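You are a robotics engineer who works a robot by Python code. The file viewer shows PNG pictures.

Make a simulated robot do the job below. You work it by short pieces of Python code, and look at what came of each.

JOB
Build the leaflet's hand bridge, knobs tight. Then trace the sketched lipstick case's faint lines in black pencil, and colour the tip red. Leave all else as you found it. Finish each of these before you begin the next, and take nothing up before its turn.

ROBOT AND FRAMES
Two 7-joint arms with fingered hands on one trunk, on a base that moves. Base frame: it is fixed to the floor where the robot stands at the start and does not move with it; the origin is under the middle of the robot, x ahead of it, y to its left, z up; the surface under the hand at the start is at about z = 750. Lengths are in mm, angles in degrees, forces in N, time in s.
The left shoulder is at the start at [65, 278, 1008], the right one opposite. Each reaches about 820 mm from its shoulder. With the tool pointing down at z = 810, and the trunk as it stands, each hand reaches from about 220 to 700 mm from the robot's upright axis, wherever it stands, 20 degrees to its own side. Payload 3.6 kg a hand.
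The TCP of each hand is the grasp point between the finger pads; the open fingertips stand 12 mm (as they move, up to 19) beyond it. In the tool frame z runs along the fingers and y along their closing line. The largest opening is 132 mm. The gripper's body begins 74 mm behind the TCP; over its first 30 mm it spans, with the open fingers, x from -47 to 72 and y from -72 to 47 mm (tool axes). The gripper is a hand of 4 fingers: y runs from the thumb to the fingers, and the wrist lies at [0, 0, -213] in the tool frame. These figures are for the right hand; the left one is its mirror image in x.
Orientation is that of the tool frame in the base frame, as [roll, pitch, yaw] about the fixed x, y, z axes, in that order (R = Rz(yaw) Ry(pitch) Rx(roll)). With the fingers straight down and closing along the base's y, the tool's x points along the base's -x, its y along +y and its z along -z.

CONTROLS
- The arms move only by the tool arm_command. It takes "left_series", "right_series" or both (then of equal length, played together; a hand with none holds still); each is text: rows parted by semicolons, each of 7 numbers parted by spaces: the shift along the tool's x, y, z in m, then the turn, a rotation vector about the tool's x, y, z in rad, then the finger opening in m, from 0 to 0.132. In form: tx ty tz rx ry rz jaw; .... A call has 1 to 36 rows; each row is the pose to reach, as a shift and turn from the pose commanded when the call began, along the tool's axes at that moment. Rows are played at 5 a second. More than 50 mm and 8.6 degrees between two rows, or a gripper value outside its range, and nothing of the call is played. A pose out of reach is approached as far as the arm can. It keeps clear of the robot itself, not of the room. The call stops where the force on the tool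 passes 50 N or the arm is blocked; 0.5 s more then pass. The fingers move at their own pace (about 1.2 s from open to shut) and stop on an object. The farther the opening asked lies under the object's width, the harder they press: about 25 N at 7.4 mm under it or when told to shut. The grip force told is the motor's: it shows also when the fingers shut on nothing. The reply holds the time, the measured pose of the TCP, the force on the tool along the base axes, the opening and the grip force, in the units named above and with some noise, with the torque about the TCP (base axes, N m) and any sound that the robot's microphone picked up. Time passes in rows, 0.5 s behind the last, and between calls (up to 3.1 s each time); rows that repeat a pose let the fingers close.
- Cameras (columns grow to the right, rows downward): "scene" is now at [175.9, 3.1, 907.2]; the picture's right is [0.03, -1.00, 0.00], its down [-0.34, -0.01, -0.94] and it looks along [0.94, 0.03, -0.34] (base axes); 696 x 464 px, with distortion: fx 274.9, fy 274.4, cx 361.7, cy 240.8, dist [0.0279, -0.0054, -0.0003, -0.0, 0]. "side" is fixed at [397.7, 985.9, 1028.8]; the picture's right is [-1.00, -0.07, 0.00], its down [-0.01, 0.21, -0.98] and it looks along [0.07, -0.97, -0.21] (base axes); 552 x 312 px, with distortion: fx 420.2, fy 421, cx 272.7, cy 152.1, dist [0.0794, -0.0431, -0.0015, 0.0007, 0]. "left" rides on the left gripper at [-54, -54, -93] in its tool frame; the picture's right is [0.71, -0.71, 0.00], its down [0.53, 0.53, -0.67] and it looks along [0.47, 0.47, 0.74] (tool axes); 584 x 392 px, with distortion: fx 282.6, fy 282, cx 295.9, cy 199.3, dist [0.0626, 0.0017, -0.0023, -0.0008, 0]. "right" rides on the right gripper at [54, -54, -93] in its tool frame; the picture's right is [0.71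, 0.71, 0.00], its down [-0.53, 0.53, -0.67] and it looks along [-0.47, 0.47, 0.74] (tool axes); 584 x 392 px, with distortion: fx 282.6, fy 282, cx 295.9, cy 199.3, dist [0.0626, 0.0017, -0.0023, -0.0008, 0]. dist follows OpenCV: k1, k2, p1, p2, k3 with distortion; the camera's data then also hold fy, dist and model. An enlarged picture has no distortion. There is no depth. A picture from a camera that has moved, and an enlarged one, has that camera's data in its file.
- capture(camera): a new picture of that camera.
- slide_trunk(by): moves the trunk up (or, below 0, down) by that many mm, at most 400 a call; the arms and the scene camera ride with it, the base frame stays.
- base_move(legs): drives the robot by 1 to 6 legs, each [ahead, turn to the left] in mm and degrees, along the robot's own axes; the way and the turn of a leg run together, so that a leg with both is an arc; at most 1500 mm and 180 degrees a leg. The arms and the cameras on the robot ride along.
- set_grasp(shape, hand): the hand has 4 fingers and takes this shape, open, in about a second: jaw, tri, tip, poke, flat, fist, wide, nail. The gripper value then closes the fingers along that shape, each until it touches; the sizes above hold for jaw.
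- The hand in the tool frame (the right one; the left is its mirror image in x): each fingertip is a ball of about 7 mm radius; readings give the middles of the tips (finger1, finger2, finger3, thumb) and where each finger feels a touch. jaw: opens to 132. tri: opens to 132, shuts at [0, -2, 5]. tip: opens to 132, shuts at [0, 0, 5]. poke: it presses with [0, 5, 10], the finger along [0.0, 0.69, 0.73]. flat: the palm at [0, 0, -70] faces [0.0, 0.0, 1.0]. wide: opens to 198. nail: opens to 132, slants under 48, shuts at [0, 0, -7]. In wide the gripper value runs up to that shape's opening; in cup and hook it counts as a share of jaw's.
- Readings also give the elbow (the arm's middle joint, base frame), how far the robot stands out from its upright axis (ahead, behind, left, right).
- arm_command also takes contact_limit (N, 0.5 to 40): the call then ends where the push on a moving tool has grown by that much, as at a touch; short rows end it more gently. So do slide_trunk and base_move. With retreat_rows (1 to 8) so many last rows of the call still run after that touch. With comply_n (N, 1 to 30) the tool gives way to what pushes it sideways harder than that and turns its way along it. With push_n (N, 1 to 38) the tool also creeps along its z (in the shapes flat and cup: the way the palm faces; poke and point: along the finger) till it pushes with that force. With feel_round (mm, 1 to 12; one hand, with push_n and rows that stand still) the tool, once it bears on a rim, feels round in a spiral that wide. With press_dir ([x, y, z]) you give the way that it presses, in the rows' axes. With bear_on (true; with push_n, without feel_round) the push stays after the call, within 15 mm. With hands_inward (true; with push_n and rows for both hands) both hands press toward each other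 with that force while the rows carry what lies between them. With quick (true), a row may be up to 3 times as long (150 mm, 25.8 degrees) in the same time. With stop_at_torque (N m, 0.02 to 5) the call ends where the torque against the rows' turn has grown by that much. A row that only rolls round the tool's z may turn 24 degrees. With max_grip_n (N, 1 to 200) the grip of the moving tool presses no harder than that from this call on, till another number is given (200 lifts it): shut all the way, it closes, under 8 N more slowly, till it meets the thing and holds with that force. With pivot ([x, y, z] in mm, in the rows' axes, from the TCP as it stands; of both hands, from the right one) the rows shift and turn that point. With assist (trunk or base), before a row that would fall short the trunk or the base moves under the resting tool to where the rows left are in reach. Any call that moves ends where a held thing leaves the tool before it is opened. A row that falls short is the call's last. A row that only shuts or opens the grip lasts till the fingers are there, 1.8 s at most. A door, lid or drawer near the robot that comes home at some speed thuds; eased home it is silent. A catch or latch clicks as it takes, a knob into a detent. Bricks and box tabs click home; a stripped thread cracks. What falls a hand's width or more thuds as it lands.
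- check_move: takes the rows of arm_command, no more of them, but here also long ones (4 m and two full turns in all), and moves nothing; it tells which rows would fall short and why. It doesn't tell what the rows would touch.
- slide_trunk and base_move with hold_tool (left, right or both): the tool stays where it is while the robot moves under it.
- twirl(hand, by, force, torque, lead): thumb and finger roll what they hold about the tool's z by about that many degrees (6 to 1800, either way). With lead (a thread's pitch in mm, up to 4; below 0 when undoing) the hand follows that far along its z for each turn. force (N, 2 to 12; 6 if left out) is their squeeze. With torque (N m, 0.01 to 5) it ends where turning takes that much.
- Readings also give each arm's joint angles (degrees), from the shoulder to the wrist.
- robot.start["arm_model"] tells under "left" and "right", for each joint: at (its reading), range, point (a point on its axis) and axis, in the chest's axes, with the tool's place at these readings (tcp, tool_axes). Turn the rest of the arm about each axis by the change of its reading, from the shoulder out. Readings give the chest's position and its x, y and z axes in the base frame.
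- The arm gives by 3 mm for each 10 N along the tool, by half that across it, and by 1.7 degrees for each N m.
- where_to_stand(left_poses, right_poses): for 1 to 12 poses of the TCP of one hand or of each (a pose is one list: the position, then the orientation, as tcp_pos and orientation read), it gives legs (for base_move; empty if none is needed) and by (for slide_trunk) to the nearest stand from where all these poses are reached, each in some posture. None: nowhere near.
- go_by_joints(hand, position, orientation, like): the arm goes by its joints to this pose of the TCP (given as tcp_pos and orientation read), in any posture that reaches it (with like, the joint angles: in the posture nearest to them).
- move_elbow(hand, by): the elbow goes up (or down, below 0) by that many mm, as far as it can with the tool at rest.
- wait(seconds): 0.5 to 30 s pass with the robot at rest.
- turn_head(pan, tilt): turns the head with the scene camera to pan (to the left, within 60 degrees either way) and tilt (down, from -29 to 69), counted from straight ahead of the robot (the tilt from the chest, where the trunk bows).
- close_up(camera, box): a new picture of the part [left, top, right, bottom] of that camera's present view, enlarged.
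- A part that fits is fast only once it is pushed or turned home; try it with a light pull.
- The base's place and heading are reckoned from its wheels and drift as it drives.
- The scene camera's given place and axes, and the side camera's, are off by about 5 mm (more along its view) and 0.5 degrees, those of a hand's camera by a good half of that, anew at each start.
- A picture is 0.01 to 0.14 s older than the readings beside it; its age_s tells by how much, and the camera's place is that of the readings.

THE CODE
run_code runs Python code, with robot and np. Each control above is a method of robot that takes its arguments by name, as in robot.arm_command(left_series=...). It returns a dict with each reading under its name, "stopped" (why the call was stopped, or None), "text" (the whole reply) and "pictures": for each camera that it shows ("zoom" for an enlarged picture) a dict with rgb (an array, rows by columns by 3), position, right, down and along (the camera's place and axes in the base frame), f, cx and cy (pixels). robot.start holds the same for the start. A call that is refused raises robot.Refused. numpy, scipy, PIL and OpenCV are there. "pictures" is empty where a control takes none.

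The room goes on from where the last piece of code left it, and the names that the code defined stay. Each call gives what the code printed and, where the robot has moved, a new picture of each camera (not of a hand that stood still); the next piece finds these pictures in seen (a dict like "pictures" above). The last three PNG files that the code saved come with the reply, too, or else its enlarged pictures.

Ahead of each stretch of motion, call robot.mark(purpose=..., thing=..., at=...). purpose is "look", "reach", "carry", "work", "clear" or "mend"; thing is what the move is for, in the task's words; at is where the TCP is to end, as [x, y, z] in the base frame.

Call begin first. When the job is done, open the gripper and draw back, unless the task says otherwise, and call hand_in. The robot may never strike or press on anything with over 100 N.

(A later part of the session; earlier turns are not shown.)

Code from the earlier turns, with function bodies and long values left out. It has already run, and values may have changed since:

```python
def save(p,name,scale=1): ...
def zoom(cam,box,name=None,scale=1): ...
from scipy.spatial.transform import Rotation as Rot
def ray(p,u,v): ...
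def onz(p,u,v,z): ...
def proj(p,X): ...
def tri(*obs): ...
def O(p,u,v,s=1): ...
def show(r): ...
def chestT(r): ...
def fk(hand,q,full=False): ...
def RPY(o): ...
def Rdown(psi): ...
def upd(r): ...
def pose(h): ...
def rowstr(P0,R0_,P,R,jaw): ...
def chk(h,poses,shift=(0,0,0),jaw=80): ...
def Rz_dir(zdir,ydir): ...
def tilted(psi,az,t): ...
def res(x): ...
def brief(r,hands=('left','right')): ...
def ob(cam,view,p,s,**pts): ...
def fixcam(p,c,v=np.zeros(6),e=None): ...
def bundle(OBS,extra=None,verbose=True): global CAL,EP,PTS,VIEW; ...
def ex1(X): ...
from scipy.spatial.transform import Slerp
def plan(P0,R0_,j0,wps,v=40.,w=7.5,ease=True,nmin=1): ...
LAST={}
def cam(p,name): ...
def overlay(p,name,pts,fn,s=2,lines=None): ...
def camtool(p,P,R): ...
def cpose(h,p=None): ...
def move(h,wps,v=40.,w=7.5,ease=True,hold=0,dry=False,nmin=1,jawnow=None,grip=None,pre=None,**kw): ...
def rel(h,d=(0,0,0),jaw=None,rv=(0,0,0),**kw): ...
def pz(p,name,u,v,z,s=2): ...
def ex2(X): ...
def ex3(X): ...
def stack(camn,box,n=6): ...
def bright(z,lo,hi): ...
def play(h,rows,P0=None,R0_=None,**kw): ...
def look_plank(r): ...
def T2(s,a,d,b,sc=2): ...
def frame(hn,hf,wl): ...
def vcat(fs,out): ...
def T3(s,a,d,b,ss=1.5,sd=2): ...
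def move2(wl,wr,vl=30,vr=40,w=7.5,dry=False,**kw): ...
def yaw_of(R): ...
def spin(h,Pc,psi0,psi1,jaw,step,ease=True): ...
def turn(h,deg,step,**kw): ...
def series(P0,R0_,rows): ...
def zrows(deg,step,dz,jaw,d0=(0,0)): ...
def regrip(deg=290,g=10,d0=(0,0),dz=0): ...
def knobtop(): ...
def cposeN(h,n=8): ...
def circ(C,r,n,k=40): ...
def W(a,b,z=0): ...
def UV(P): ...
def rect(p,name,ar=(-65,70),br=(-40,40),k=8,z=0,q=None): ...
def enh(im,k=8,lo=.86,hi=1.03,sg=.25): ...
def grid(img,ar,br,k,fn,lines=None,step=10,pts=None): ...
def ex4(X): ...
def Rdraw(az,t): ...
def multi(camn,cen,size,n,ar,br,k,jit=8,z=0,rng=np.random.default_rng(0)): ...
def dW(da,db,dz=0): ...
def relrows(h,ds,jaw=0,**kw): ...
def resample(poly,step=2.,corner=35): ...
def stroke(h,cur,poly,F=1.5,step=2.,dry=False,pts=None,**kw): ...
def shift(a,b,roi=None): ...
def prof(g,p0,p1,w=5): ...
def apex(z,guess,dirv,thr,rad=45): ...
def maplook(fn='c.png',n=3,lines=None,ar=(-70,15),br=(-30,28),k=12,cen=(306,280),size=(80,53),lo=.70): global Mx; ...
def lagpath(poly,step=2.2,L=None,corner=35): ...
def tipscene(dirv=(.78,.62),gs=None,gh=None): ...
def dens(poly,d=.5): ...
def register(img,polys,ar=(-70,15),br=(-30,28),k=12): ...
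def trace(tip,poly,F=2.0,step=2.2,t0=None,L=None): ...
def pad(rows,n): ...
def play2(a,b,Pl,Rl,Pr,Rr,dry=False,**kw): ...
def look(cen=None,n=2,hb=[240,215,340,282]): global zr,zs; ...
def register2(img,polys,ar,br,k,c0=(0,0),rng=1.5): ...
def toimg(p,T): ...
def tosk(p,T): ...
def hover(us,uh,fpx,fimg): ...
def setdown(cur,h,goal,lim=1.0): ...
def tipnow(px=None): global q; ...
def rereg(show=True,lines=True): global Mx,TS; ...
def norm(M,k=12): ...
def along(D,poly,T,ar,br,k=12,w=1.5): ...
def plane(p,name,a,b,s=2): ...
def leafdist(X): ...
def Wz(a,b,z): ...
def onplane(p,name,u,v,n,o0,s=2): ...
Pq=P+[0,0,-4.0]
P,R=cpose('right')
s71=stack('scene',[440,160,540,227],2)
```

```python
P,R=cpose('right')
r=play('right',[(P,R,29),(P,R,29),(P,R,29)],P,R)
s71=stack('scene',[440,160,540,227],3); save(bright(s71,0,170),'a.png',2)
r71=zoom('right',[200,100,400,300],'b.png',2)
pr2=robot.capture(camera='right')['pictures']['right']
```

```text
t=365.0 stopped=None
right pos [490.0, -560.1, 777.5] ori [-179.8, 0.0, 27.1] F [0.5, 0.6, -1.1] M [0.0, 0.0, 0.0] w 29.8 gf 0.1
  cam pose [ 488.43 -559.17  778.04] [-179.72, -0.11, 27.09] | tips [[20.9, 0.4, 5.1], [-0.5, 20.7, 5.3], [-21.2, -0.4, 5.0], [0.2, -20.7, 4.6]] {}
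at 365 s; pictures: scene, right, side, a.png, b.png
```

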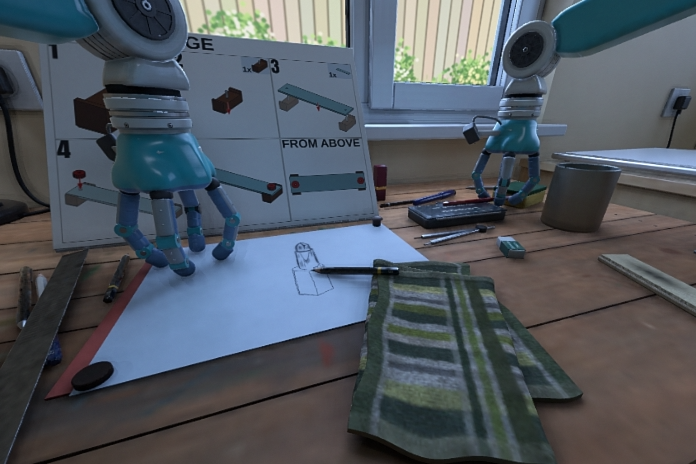

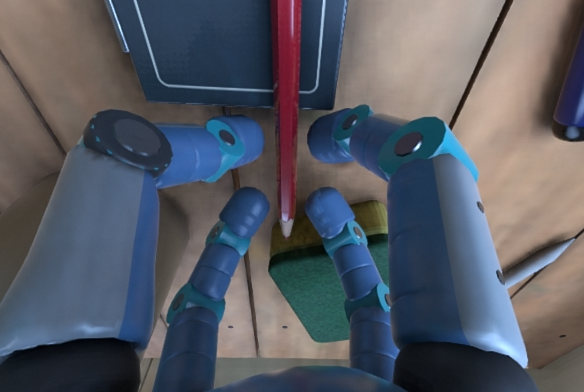

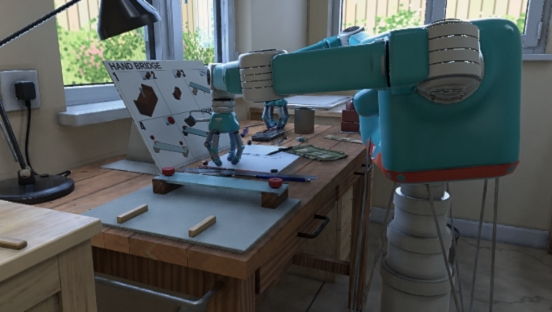

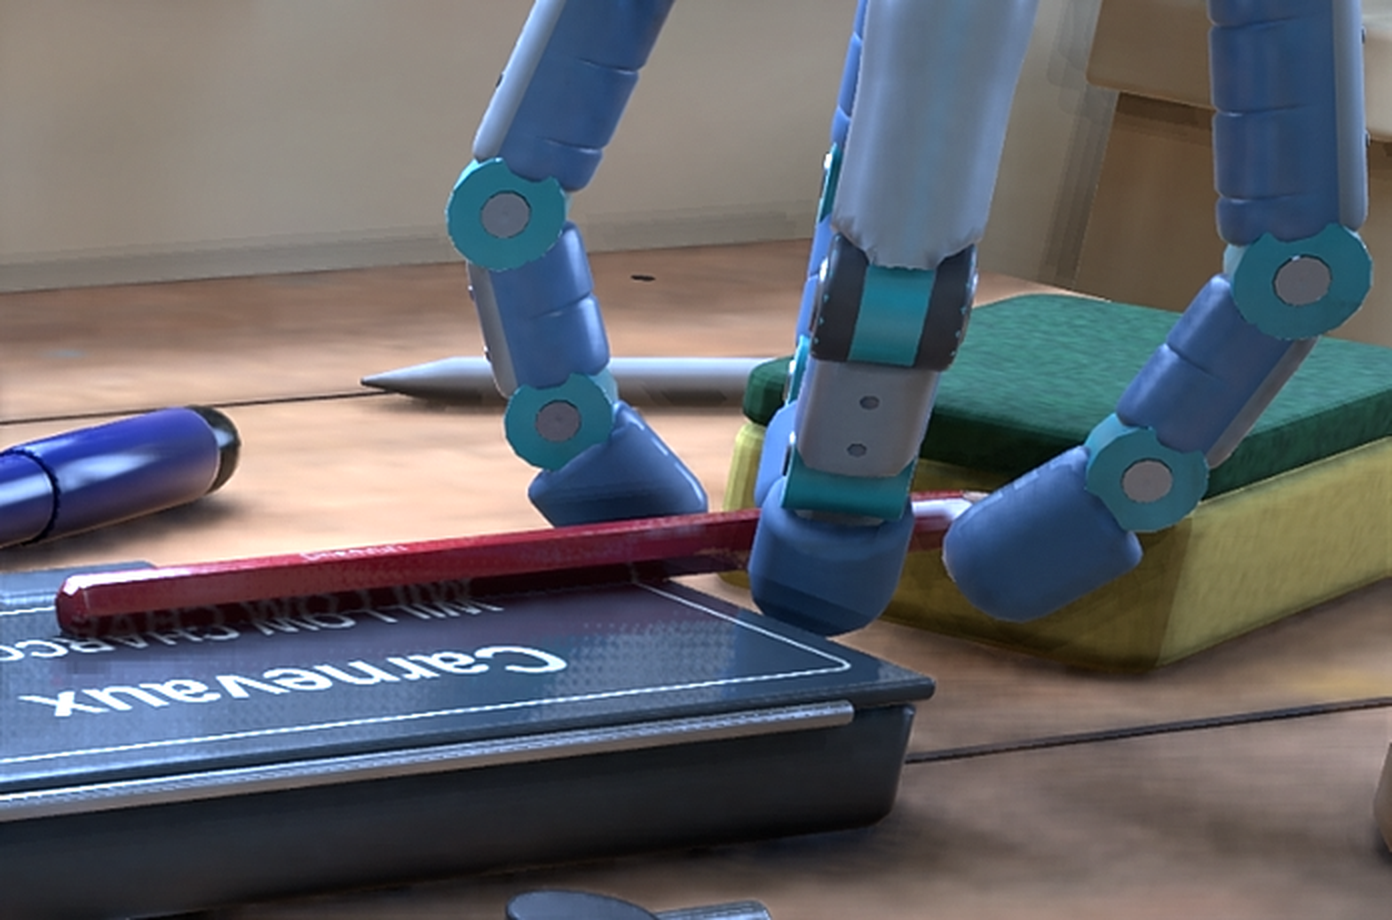

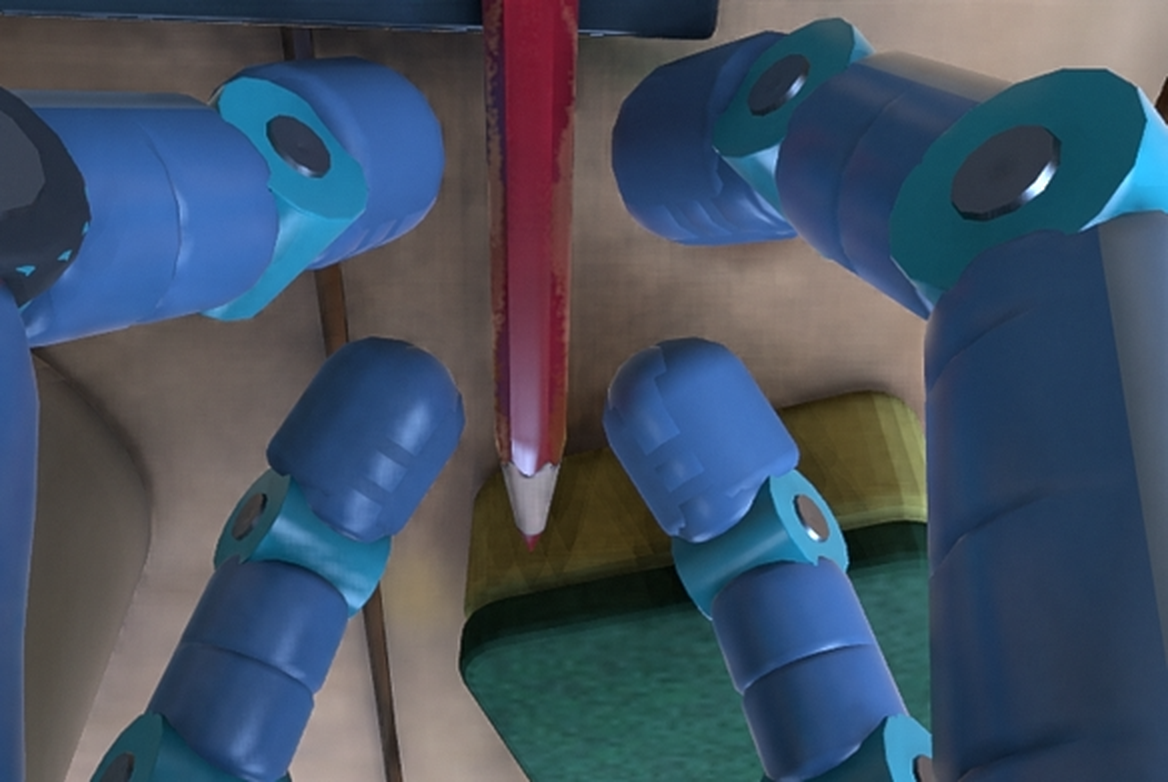

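```python
P,R=cpose('right'); 
def loc(X): d=np.array(X)-P; e1=R@np.array([.707,.707,0]); e2=R@np.array([.707,-.707,0]); return np.round([d@e1,d@e2,X[2]],1)  # lateral(+a), along(to rear), z
print('lid corner',loc(pz(r71,'right',718,37,769.5)),'edge',loc(pz(r71,'right',300,27,769.5)))
print('pencil',loc(pz(r71,'right',532,2,773.3)),loc(pz(r71,'right',531,450,773.3)),loc(pz(r71,'right',531,549,773.3)))
for uv in ((470,620),(880,522),(925,525)): print('sponge top',loc(pz(r71,'right',*uv,780.5)))
Xs,e=tri(O(cam(r71,'right'),466,640,2),O(cam(s71,'scene'),1175,452,2)); print(loc(Xs),e)
fing=lambda d:np.array([[d+3,0,12.7],[d+8,8,8],[d+8,-8,8],[d+19,8.5,4],[d+19,-8.5,4],[d+25,8,-6],[d+25,-8,-6],[d+43,9,-31],[d+43,-9,-31],[d+36,9,-24],[d+36,-9,-24]])
for th in (0,15):
    t=np.radians(th); print('tilt',th)
    for sg in (1,-1):
        F=fing(17.5); lat=(F[:,0]-F[:,1])*.707; al=sg*(F[:,0]+F[:,1])*.707; zz=-(F[:,2]-4.3)
        print(np.c_[lat*np.cos(t)+zz*np.sin(t),al,773.3+zz*np.cos(t)-lat*np.sin(t)].round(0).tolist())
```

```text
lid corner [ 15.9  25.3 769.5] edge [-21.3  25.9 769.5]
pencil [ -0.5  30.  773.3] [ -1.5 -22.8 773.3] [ -1.8 -40.2 773.3]
sponge top [ -9.2 -45.3 780.5]
sponge top [ 38.  -26.5 780.5]
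sponge top [ 43.1 -26.9 780.5]
[ -9.2 -44.6 783.3] [0.5, 0.5]
tilt 0
[[14.0, 14.0, 765.0], [12.0, 24.0, 770.0], [24.0, 12.0, 770.0], [20.0, 32.0, 774.0], [32.0, 20.0, 774.0], [24.0, 36.0, 784.0], [36.0, 24.0, 784.0], [36.0, 49.0, 809.0], [49.0, 36.0, 809.0], [31.0, 44.0, 802.0], [44.0, 31.0, 802.0]]
[[14.0, -14.0, 765.0], [12.0, -24.0, 770.0], [24.0, -12.0, 770.0], [20.0, -32.0, 774.0], [32.0, -20.0, 774.0], [24.0, -36.0, 784.0], [36.0, -24.0, 784.0], [36.0, -49.0, 809.0], [49.0, -36.0, 809.0], [31.0, -44.0, 802.0], [44.0, -31.0, 802.0]]
tilt 15
[[12.0, 14.0, 761.0], [11.0, 24.0, 767.0], [22.0, 12.0, 764.0], [19.0, 32.0, 768.0], [31.0, 20.0, 765.0], [26.0, 36.0, 777.0], [37.0, 24.0, 774.0], [44.0, 49.0, 798.0], [57.0, 36.0, 795.0], [38.0, 44.0, 792.0], [50.0, 31.0, 789.0]]
[[12.0, -14.0, 761.0], [11.0, -24.0, 767.0], [22.0, -12.0, 764.0], [19.0, -32.0, 768.0], [31.0, -20.0, 765.0], [26.0, -36.0, 777.0], [37.0, -24.0, 774.0], [44.0, -49.0, 798.0], [57.0, -36.0, 795.0], [38.0, -44.0, 792.0], [50.0, -31.0, 789.0]]
at 365 s; pictures: none, as the robot has not moved
```

```python
e1=R@np.array([.707,.707,0]); e2=R@np.array([.707,-.707,0])
Rq=Rot.from_rotvec(np.radians(5)*np.cross([0,0,1.],e1)).as_matrix()@R; print('wrist leans to',np.round([(-Rq[:,2])@e1,(-Rq[:,2])@e2],3))
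C=P+R@np.array([0,0,4.7])-0.2*e1      # pencil axis between the fingers, as seen
Pq=C-Rq@np.array([0,0,3.4])
Rh=Slerp([0,1],Rot.from_matrix([R,Rq]))(.5).as_matrix()
r=play('right',[(P,R,22),((P+Pq)/2,Rh,20),(Pq,Rq,19),(Pq,Rq,19),(Pq,Rq,0),(Pq,Rq,0),(Pq,Rq,0)],P,R,max_grip_n=5)
s71=stack('scene',[440,160,540,227],3); save(bright(s71,0,170),'a.png',2)
r71=zoom('right',[200,100,400,300],'b.png',2)
```

```text
wrist leans to [ 0.09 -0.  ]
t=368.1 stopped=None
right pos [489.3, -559.8, 776.3] ori [-176.4, 3.3, 27.2] F [0.1, -0.8, 0.6] M [0.01, 0.01, 0.0] w 3.7 gf 0.0
  cam pose [ 488.73 -560.05  776.76] [-176.33, 3.25, 27.17] | tips [[9.3, -0.1, 6.1], [-0.2, 9.4, 5.4], [-8.6, 0.7, 5.8], [-0.4, -8.7, 5.0]] {}
at 368 s; pictures: scene, right, side, a.png, b.png
```

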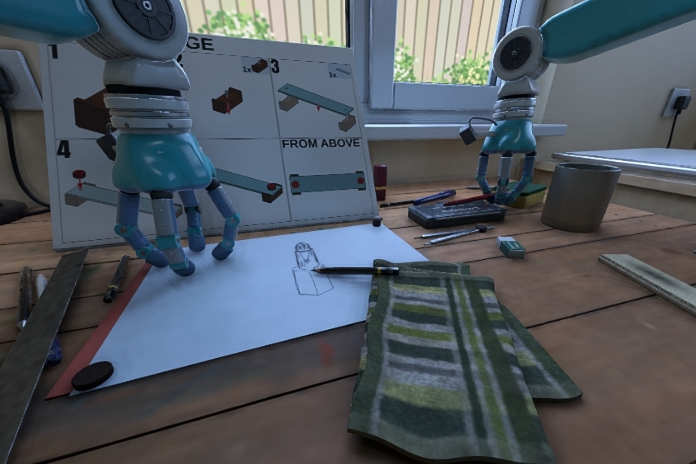

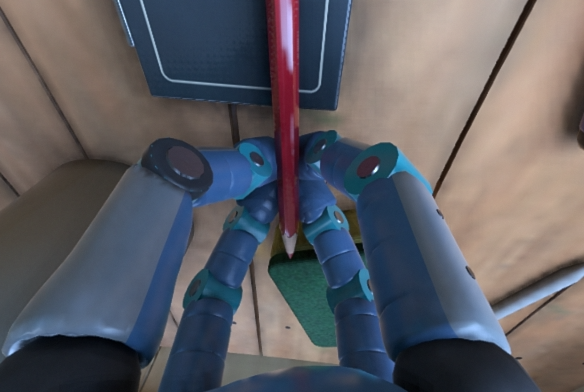

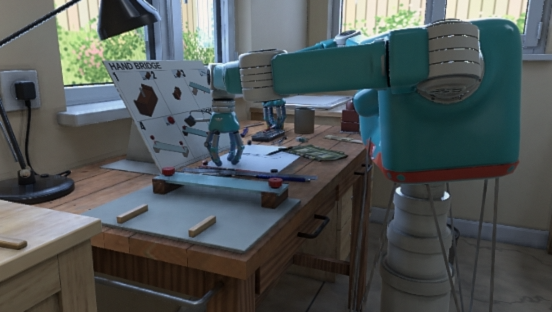

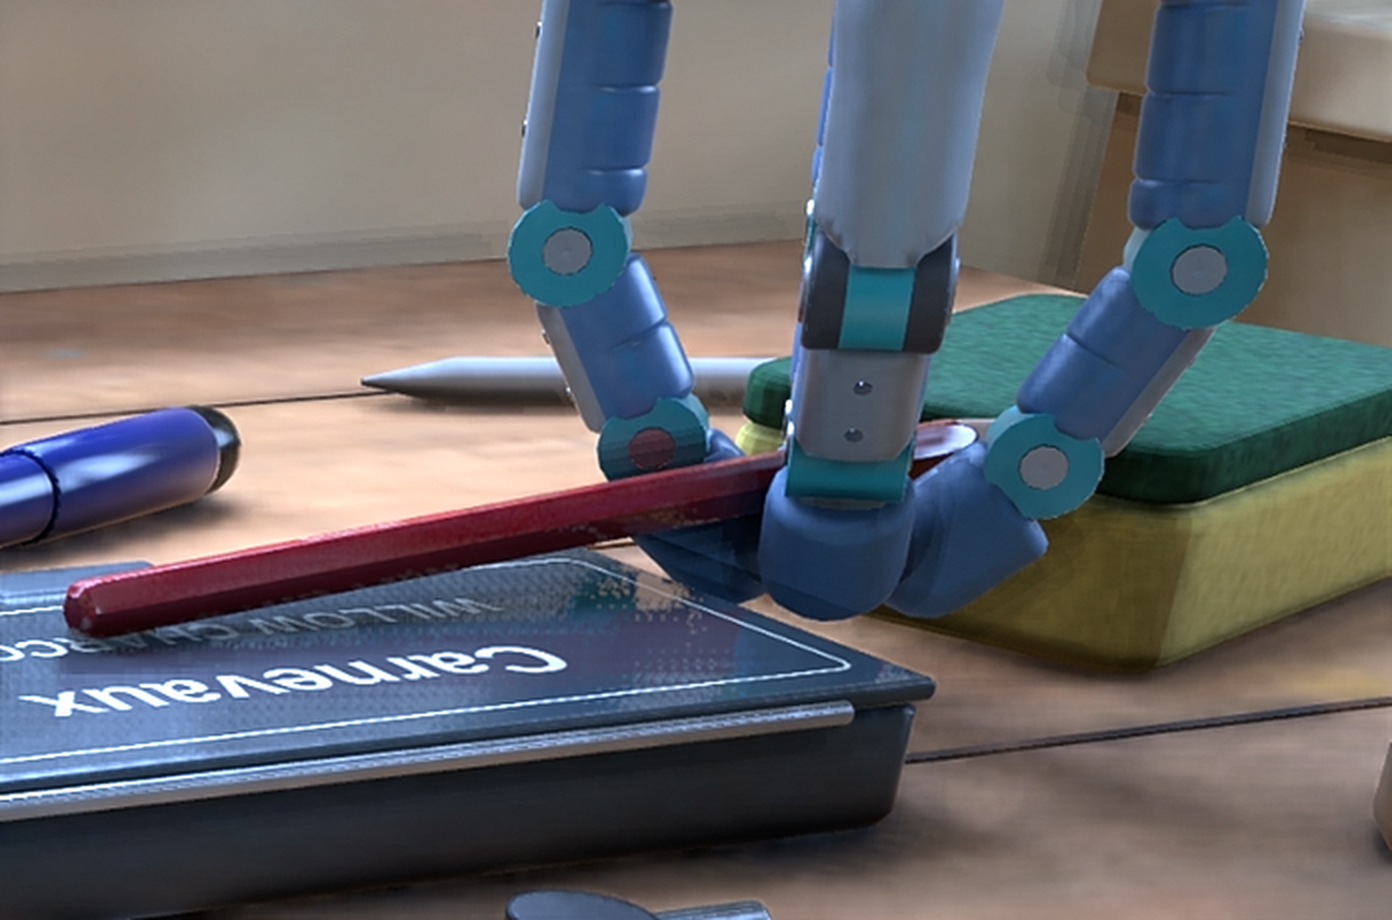

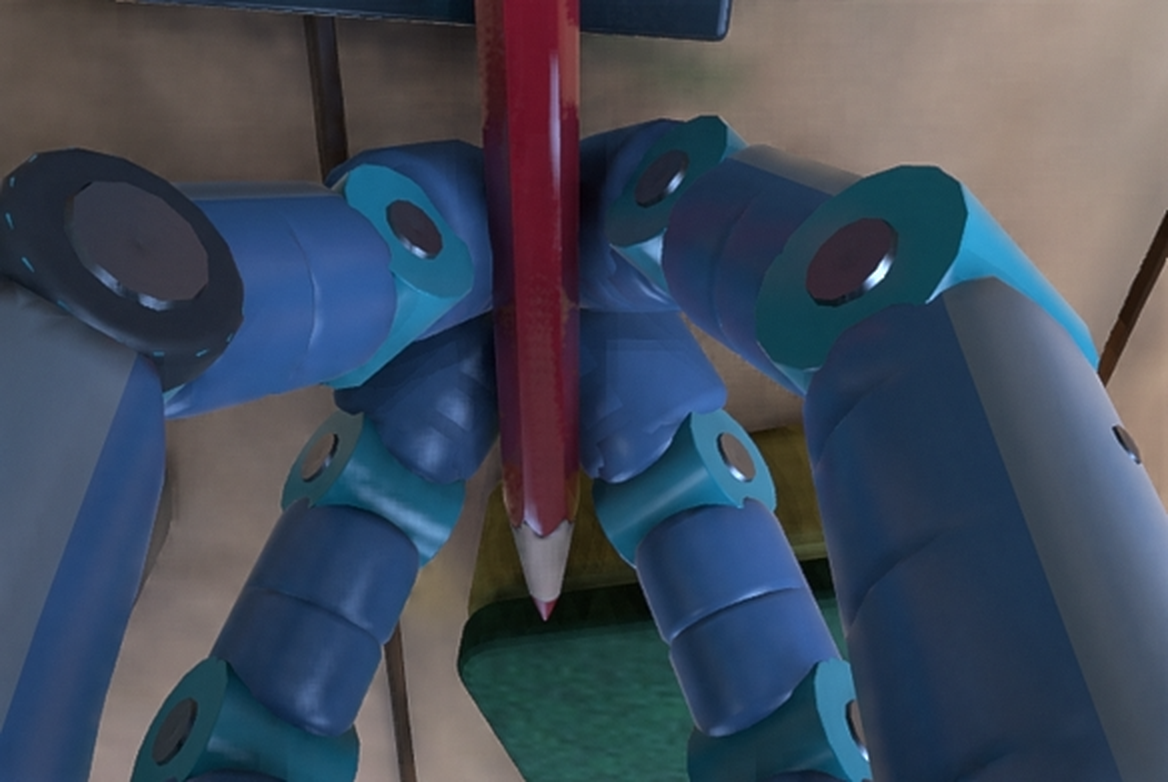

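```python
import inspect
r=LAST['r']
print(r['text'])
for c in ['scene','right','side']:
    p=robot.capture(camera=c)['pictures'][c]
    from PIL import Image
    Image.fromarray(p['rgb']).save(f'/tmp/n_{c}.png')
```

```text
clock: 368.1
left_tcp_pos: [597.4, -83.1, 765.8]
left_orientation: [180.0, 0.2, -110.2]
left_ft_force: [0.6, 0.4, 7.2]
left_mean force: [0.03, -0.14, 6.21]
left_still pressing with: 6
left_moment: [0.11, -0.03, 0.01]
left_gripper_width: 40.5
left_gripper_force: 0.0
left_shape: jaw
left_fingertips: [[-26.7, 0.0, 5.0], [0.1, 25.9, 4.7], [26.6, -0.4, 5.3], [-0.6, -26.4, 5.1]]
left_joint angles: [94.1, 4.6, -72.5, 55.7, -95.7, 87.8, 49.0]
left_elbow: [466.6, 174.7, 992.2]
right_tcp_pos: [489.3, -559.8, 776.3]
right_orientation: [-176.4, 3.3, 27.2]
right_ft_force: [0.1, -0.8, 0.6]
right_mean force: [-0.09, 0.03, -0.26]
right_moment: [0.01, 0.01, 0.0]
right_gripper_width: 3.7
right_gripper_force: 0.0
right_shape: jaw
right_fingertips: [[9.3, -0.1, 6.1], [-0.2, 9.4, 5.4], [-8.6, 0.7, 5.8], [-0.4, -8.7, 5.0]]
right_joint angles: [47.0, 100.0, -54.9, 95.7, 102.9, -77.9, 71.5]
right_elbow: [227.4, -583.9, 1069.1]
right joints allow a turn about the tool's z of: [100.0, -240.0]
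trunk travel left (down, up): [-284.0, 391.0]
robot x, y, heading: [105.8, 0.9, -0.4]
stands out: [587.0, 255.0, 354.0, 648.0]
chest position: [129.0, -0.5, 1007.5]
chest axes: [[0.9942, -0.0011, -0.1076], [0.0011, 1.0, 0.0], [0.1076, -0.0002, 0.9942]]
head pan, tilt: [-38.0, 24.0]
at 368 s; pictures: n_scene.png, n_right.png, n_side.png
```

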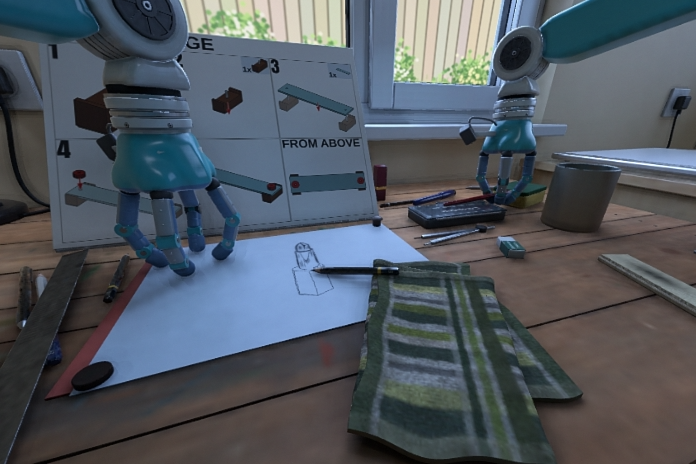

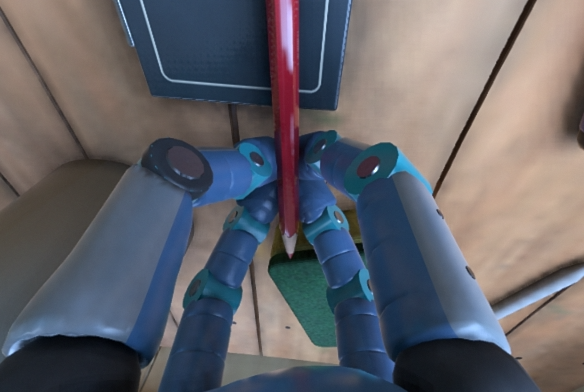

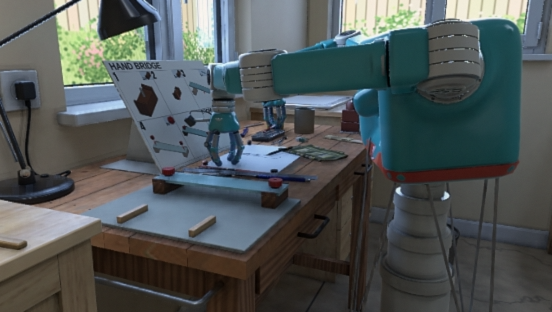

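```python
print(robot.start['arm_model']['right'])
P,R=cpose('right'); print(P,UV(P))
for t in [8,10,12,15,20,25,30]:
    Rn=tilted(27.2,162.2,t)
    s=series(P,R,[(P,Rn,30)])
    print(t,robot.check_move(right_series=s)['text'][:600])
z=stack('right',[230,120,350,270],3); save(bright(z,0,200),'a.png',1)
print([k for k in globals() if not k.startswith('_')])
```

```text
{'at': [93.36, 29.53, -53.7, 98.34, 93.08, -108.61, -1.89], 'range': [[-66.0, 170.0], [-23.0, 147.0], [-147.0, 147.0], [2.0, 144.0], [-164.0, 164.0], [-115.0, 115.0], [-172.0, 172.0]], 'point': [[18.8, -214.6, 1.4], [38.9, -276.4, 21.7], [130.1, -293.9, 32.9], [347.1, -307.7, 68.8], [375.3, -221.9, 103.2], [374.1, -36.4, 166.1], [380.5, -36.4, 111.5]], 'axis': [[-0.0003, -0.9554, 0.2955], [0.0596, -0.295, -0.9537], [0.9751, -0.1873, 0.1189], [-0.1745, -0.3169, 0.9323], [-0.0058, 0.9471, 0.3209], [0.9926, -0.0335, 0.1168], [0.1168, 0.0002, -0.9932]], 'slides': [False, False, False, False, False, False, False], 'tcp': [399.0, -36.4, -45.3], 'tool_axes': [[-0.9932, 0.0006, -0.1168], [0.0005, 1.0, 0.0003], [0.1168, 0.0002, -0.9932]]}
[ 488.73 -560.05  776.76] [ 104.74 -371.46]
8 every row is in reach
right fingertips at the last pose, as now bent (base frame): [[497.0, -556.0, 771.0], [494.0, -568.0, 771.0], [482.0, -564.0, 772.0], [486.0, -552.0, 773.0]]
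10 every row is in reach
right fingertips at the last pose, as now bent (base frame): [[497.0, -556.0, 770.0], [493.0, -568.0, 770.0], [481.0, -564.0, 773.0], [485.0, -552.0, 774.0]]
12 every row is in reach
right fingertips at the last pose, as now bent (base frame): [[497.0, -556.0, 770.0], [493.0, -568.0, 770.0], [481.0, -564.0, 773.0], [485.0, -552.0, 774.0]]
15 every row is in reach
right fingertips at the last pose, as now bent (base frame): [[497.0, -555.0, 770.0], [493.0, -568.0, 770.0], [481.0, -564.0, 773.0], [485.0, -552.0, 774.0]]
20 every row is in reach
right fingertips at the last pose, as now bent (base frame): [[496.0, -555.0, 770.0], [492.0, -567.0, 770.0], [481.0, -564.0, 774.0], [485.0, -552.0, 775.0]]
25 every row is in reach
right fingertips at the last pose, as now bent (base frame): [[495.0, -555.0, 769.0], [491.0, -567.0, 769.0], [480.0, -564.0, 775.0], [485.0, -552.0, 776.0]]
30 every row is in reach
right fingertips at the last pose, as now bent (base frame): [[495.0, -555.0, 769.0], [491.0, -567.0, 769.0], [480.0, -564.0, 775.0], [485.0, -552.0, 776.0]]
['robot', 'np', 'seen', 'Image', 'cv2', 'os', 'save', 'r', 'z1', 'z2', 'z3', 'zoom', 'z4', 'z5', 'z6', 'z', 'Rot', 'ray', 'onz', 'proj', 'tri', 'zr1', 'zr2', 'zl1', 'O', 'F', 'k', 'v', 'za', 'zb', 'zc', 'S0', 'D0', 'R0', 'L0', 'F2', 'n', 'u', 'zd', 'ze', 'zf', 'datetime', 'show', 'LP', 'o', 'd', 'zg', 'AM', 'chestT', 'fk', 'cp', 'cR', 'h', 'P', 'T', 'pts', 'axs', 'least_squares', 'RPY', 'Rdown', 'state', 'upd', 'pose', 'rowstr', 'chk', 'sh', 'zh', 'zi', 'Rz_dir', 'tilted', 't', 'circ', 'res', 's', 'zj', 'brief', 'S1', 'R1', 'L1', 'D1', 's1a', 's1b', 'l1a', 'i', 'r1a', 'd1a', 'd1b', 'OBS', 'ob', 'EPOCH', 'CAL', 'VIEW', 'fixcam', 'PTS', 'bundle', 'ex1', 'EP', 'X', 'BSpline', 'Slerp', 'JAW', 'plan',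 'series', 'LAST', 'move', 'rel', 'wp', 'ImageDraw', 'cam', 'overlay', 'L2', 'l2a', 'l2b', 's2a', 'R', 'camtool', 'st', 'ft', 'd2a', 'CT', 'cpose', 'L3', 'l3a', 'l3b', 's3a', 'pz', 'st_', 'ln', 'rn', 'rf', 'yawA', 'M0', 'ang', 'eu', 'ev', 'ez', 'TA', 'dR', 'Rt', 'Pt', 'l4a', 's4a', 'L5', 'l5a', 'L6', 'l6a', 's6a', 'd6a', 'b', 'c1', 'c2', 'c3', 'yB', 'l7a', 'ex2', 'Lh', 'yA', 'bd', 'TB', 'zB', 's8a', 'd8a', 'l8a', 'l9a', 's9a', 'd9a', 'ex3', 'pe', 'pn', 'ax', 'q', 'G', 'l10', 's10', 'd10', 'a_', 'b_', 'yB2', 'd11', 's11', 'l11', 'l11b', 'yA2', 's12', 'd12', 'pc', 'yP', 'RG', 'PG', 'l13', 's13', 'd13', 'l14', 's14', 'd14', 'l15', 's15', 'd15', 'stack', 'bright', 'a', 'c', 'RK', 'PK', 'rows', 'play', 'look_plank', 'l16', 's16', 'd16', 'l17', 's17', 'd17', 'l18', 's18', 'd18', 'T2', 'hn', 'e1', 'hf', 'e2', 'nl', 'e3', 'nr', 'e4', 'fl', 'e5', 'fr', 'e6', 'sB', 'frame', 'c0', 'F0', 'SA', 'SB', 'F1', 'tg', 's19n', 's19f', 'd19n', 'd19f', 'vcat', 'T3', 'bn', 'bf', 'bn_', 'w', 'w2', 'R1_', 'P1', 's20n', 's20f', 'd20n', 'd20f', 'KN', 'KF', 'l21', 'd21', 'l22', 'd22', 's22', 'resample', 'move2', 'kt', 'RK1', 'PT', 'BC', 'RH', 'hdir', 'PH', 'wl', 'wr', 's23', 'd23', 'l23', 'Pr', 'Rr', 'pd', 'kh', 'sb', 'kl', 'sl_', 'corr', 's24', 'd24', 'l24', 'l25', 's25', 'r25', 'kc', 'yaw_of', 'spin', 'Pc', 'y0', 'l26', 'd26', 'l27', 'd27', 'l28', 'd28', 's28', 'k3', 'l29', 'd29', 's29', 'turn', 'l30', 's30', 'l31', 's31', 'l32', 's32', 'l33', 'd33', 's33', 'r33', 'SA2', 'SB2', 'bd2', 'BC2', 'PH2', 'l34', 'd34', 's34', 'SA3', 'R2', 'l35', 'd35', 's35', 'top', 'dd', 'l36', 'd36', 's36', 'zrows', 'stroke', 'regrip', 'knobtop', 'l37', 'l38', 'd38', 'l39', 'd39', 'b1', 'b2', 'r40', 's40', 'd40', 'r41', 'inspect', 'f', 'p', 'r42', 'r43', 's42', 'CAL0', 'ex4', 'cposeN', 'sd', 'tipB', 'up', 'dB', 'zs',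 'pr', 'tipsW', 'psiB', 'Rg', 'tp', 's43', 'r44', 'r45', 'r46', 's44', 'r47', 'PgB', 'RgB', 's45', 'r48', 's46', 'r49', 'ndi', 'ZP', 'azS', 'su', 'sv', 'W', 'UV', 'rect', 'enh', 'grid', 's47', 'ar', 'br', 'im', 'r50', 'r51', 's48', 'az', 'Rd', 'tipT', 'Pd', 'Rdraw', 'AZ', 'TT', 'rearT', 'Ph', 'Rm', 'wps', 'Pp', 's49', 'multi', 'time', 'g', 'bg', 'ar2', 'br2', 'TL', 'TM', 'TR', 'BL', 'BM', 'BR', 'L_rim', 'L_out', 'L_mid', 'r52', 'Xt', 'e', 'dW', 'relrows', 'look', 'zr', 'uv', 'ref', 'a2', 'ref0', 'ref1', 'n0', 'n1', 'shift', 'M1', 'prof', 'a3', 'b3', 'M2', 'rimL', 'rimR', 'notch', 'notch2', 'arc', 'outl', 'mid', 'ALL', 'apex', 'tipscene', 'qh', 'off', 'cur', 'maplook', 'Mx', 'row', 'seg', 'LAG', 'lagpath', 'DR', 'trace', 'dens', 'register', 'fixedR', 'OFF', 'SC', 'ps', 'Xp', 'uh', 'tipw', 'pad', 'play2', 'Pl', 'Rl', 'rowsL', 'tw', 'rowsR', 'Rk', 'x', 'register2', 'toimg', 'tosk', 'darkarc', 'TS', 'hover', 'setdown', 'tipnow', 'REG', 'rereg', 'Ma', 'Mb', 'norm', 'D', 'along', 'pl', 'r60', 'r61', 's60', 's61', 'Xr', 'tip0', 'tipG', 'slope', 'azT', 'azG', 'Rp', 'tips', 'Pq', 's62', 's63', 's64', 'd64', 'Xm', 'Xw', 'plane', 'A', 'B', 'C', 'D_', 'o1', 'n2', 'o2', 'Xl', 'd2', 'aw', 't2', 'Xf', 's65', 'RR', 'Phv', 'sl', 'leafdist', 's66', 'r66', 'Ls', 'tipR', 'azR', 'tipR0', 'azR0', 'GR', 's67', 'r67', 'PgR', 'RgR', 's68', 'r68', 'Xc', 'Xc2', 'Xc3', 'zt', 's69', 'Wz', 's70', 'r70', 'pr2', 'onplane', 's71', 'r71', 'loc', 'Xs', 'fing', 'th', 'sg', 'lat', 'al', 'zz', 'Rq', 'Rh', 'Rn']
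at 368 s; pictures: scene, side, a.png
```

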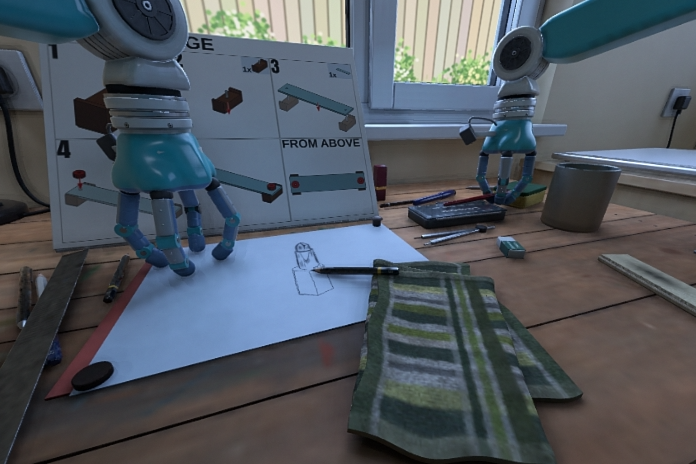

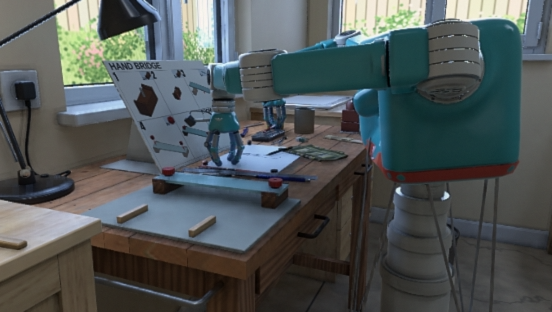

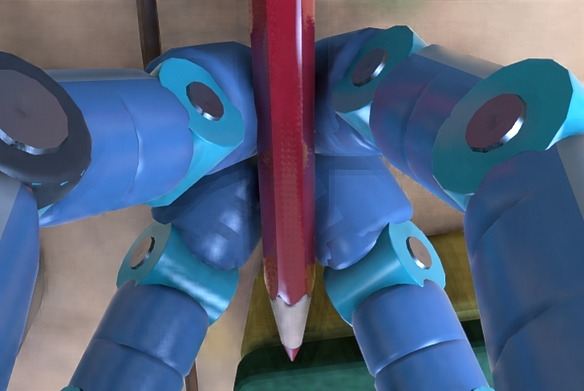

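```python
print(fing, th, sg, lat, al, zz)
print(Xs, loc)
P,R=cpose('right')
sc=cam(robot.capture(camera='scene')['pictures']['scene'],'scene')
c=proj(sc,P)[0]; print(c)
zs=stack('scene',[int(c[0]-58),int(c[1]-52),int(c[0]+58),int(c[1]+26)],4); save(bright(zs,0,170),'a.png',2)
zr=stack('right',[100,60,490,320],3); save(bright(zr,0,200),'b.png',2)
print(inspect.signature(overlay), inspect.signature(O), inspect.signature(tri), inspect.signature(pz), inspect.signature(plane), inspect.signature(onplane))
```

```text
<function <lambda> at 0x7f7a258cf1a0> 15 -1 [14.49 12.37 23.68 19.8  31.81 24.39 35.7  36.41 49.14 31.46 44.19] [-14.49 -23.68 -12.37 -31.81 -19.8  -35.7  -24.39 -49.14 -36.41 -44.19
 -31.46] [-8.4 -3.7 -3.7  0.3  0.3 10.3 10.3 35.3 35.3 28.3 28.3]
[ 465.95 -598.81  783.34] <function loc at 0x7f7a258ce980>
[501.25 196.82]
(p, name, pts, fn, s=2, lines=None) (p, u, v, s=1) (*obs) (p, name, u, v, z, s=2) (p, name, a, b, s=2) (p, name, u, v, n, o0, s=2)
at 368 s; pictures: a.png, b.png
```

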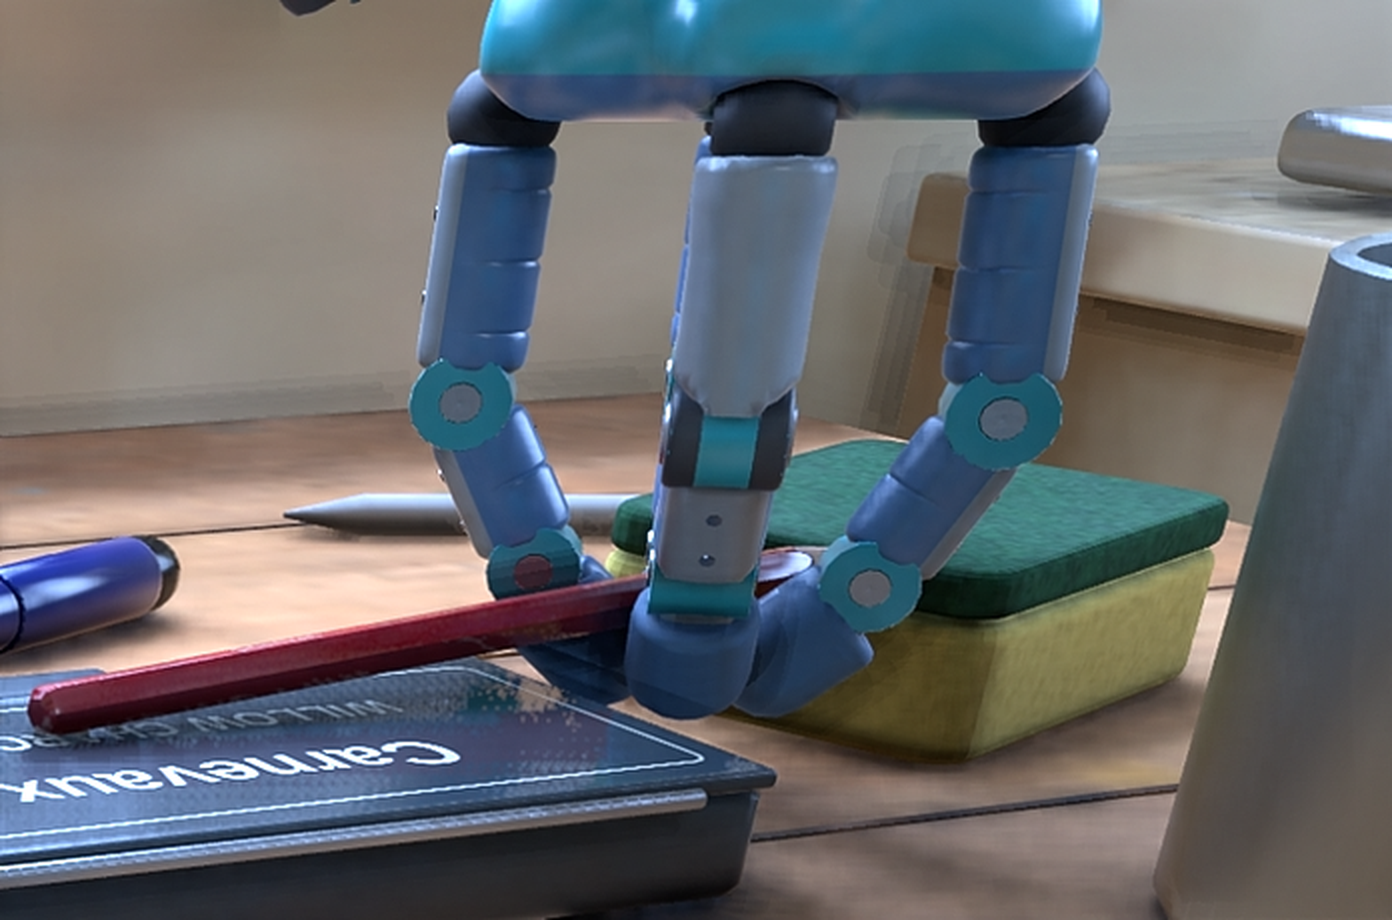

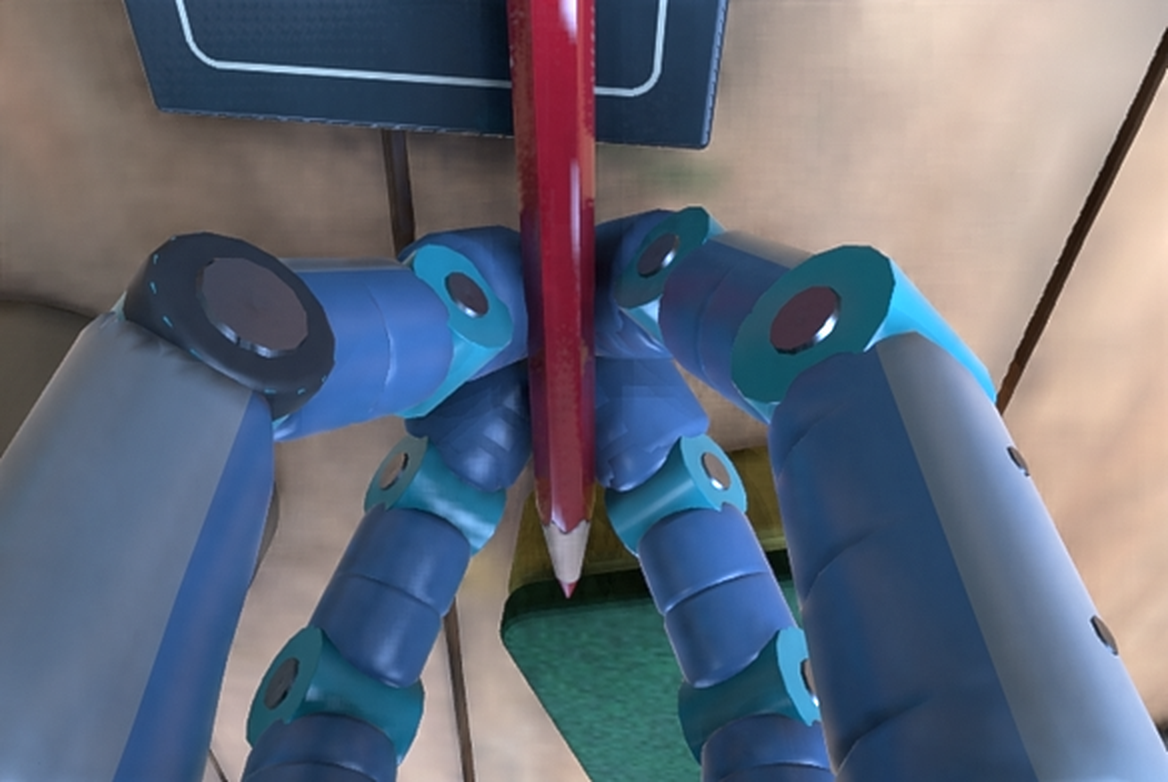

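```python
P,R=cpose('right'); cs=cam(zs,'scene'); cr=cam(zr,'right')
T_=lambda X:(R.T@(X-P)).round(1)
for nm,us,ur in [('DIP',(869,588),(395,468)),('PIP',(1003,418),(282,685)),('DIP1',(531,571),(657,254)),('PIP1',(460,403),(805,320))]:
    X,e=tri(O(cs,*us,2),O(cr,*ur,2)); print(nm,T_(X),e)
# rays on pin planes from the hand camera only
for nm,ur,n,o in [('DIP3',(395,468),[0,1,0],-8.),('PIP3',(282,685),[0,1,0],-9.)]:
    print(nm,T_(onplane(zr,'right',*ur,R@np.array(n,float),P+R@(np.array(n,float)*o))))
for nm,u,z_ in [('tin corner',(708,147),769.7),('tin edge',(158,109),769.7),('sp corner',(503,622),783),('sp edge',(530,592),783),('sp edge2',(790,550),783)]:
    print(nm,UV(pz(zr,'right',*u,z_)).round(1))
n,o=plane(zr,'right',(552,5),(569,598))
for nm,u in [('rear',(32,709)),('m',(300,652)),('m2',(620,601)),('front',(760,574))]:
    X=onplane(zs,'scene',*u,n,o); print(nm,UV(X).round(1),X[2].round(1),T_(X))
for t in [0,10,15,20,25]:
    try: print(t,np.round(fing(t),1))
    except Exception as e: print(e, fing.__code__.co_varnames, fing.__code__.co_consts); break
```

```text
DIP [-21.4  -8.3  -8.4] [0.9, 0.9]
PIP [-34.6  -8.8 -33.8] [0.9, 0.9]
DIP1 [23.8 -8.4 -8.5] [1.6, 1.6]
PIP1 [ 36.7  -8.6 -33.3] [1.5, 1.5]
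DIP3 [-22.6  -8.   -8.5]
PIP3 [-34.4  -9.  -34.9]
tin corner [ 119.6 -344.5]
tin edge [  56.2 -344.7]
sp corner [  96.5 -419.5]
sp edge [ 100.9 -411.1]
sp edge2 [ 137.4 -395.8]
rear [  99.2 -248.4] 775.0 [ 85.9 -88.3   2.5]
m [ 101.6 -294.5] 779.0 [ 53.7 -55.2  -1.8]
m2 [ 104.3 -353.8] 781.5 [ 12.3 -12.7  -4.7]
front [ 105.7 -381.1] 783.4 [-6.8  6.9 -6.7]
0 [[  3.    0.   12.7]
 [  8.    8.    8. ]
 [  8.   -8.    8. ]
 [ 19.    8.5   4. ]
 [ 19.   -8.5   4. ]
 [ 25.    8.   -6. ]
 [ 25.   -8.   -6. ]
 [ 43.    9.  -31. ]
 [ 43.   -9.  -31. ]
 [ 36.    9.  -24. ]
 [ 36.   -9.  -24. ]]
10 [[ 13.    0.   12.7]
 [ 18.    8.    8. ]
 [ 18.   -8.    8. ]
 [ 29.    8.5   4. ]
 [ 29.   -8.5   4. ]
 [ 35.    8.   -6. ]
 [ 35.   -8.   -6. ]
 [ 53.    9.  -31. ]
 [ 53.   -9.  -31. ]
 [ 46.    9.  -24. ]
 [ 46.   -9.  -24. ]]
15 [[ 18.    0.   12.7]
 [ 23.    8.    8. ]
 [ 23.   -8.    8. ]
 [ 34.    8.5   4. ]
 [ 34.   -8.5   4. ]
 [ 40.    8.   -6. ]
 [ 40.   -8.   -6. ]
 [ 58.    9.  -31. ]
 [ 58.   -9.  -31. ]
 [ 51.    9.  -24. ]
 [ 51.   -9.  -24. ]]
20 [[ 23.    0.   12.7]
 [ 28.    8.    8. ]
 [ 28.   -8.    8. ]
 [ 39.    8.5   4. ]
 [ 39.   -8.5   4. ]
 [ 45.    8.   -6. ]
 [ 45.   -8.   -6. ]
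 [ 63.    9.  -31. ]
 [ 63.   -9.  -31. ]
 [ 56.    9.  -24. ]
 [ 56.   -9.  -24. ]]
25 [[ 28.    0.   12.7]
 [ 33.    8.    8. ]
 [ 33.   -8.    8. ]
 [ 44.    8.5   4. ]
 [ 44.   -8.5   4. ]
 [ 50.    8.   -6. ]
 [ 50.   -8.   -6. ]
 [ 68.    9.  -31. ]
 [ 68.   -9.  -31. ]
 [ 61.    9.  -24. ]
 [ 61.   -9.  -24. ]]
at 368 s; pictures: none, as the robot has not moved
```

```python
P,R=cpose('right')
zc_=stack('scene',[520,140,640,240],2); save(bright(zc_,0,170),'a.png',2)
def handpts(op):
    r=op/2+7; k=r-9
    prof=[(r,0,12.7),(r+3,8,8),(r+3,-8,8),(r-4,5,5),(r-4,-5,5),(23+.8*k,8.5,3),(23+.8*k,-8.5,3),(29.5+.75*k,8.5,-7),(29.5+.75*k,-8.5,-7),(25+.75*k,8.5,-2),(25+.75*k,-8.5,-2),(36+.5*k,9,-22),(36+.5*k,-9,-22),(43.5+.45*k,9,-33),(43.5+.45*k,-9,-33),(44+.2*k,9,-55),(44+.2*k,-9,-55),(45,9,-70),(45,-9,-70)]
    out=[]
    for q in range(4):
        c,s=np.cos(q*np.pi/2),np.sin(q*np.pi/2)
        out+=[(c*a-s*b,s*a+c*b,z) for a,b,z in prof]
    out+=[(47*np.cos(t),47*np.sin(t),z) for t in np.linspace(0,6.28,24) for z in(-76,-100)]
    return np.array(out)
def clear(Pq,Rq,op):
    X=Pq+handpts(op)@Rq.T; U=np.array([UV(x) for x in X]); z=X[:,2]
    box=lambda d:np.linalg.norm(np.maximum(d,0),axis=1)+np.minimum(d.max(1),0)
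    tin=box(np.stack([np.maximum(56-U[:,0],U[:,0]-120),-344.6-U[:,1],z-769.7],1)).min()
    e=np.array([36.5,15.3]);e/=np.linalg.norm(e);nn=np.array([-e[1],e[0]]);Q=U-[100.9,-411.1]
    sp=box(np.stack([Q@nn,-8-Q@e,z-783],1)).min()
    cup=box(np.stack([np.linalg.norm(U-[11,-420],axis=1)-38,z-837],1)).min()
    return round(tin,1),round(sp,1),round(cup,1)
C0=P+R@[0,0,5.2]; print(C0,UV(C0))
for db in [0,2]:
  for t in [0,10,15,20]:
    Rq=tilted(27.5,-17.5,t); C=C0+dW(0,db); C[2]=773.
    print(db,t,[clear(C-Rq@[0,0,5.2],Rq,op) for op in (10,22,29)])
print('now',[clear(P,R,op) for op in (4,22,29)])
```

```text
[ 488.32 -559.89  771.58] [ 104.3  -371.44]
0 0 [(np.float64(6.0), np.float64(3.6), np.float64(22.3)), (np.float64(5.5), np.float64(2.2), np.float64(19.9)), (np.float64(3.5), np.float64(0.4), np.float64(18.5))]
0 10 [(np.float64(4.8), np.float64(6.1), np.float64(11.1)), (np.float64(2.8), np.float64(3.4), np.float64(11.1)), (np.float64(2.5), np.float64(1.0), np.float64(11.1))]
0 15 [(np.float64(4.1), np.float64(7.3), np.float64(5.2)), (np.float64(1.5), np.float64(3.9), np.float64(5.2)), (np.float64(0.9), np.float64(2.1), np.float64(5.2))]
0 20 [(np.float64(3.6), np.float64(8.2), np.float64(-0.5)), (np.float64(0.1), np.float64(4.7), np.float64(-0.5)), (np.float64(-0.6), np.float64(2.3), np.float64(-0.5))]
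2 0 [(np.float64(5.5), np.float64(5.2), np.float64(23.0)), (np.float64(4.0), np.float64(2.3), np.float64(20.6)), (np.float64(1.5), np.float64(2.2), np.float64(19.2))]
2 10 [(np.float64(3.6), np.float64(7.4), np.float64(11.9)), (np.float64(2.8), np.float64(5.2), np.float64(11.9)), (np.float64(2.3), np.float64(2.8), np.float64(11.9))]
2 15 [(np.float64(2.7), np.float64(8.5), np.float64(6.4)), (np.float64(1.5), np.float64(5.7), np.float64(6.4)), (np.float64(0.9), np.float64(3.6), np.float64(6.4))]
2 20 [(np.float64(1.9), np.float64(9.6), np.float64(-0.5)), (np.float64(0.1), np.float64(6.4), np.float64(-0.5)), (np.float64(-0.6), np.float64(4.2), np.float64(-0.5))]
now [(np.float64(5.4), np.float64(4.4), np.float64(26.5)), (np.float64(2.9), np.float64(-1.1), np.float64(22.9)), (np.float64(2.9), np.float64(-1.3), np.float64(21.5))]
at 368 s; pictures: a.png
```

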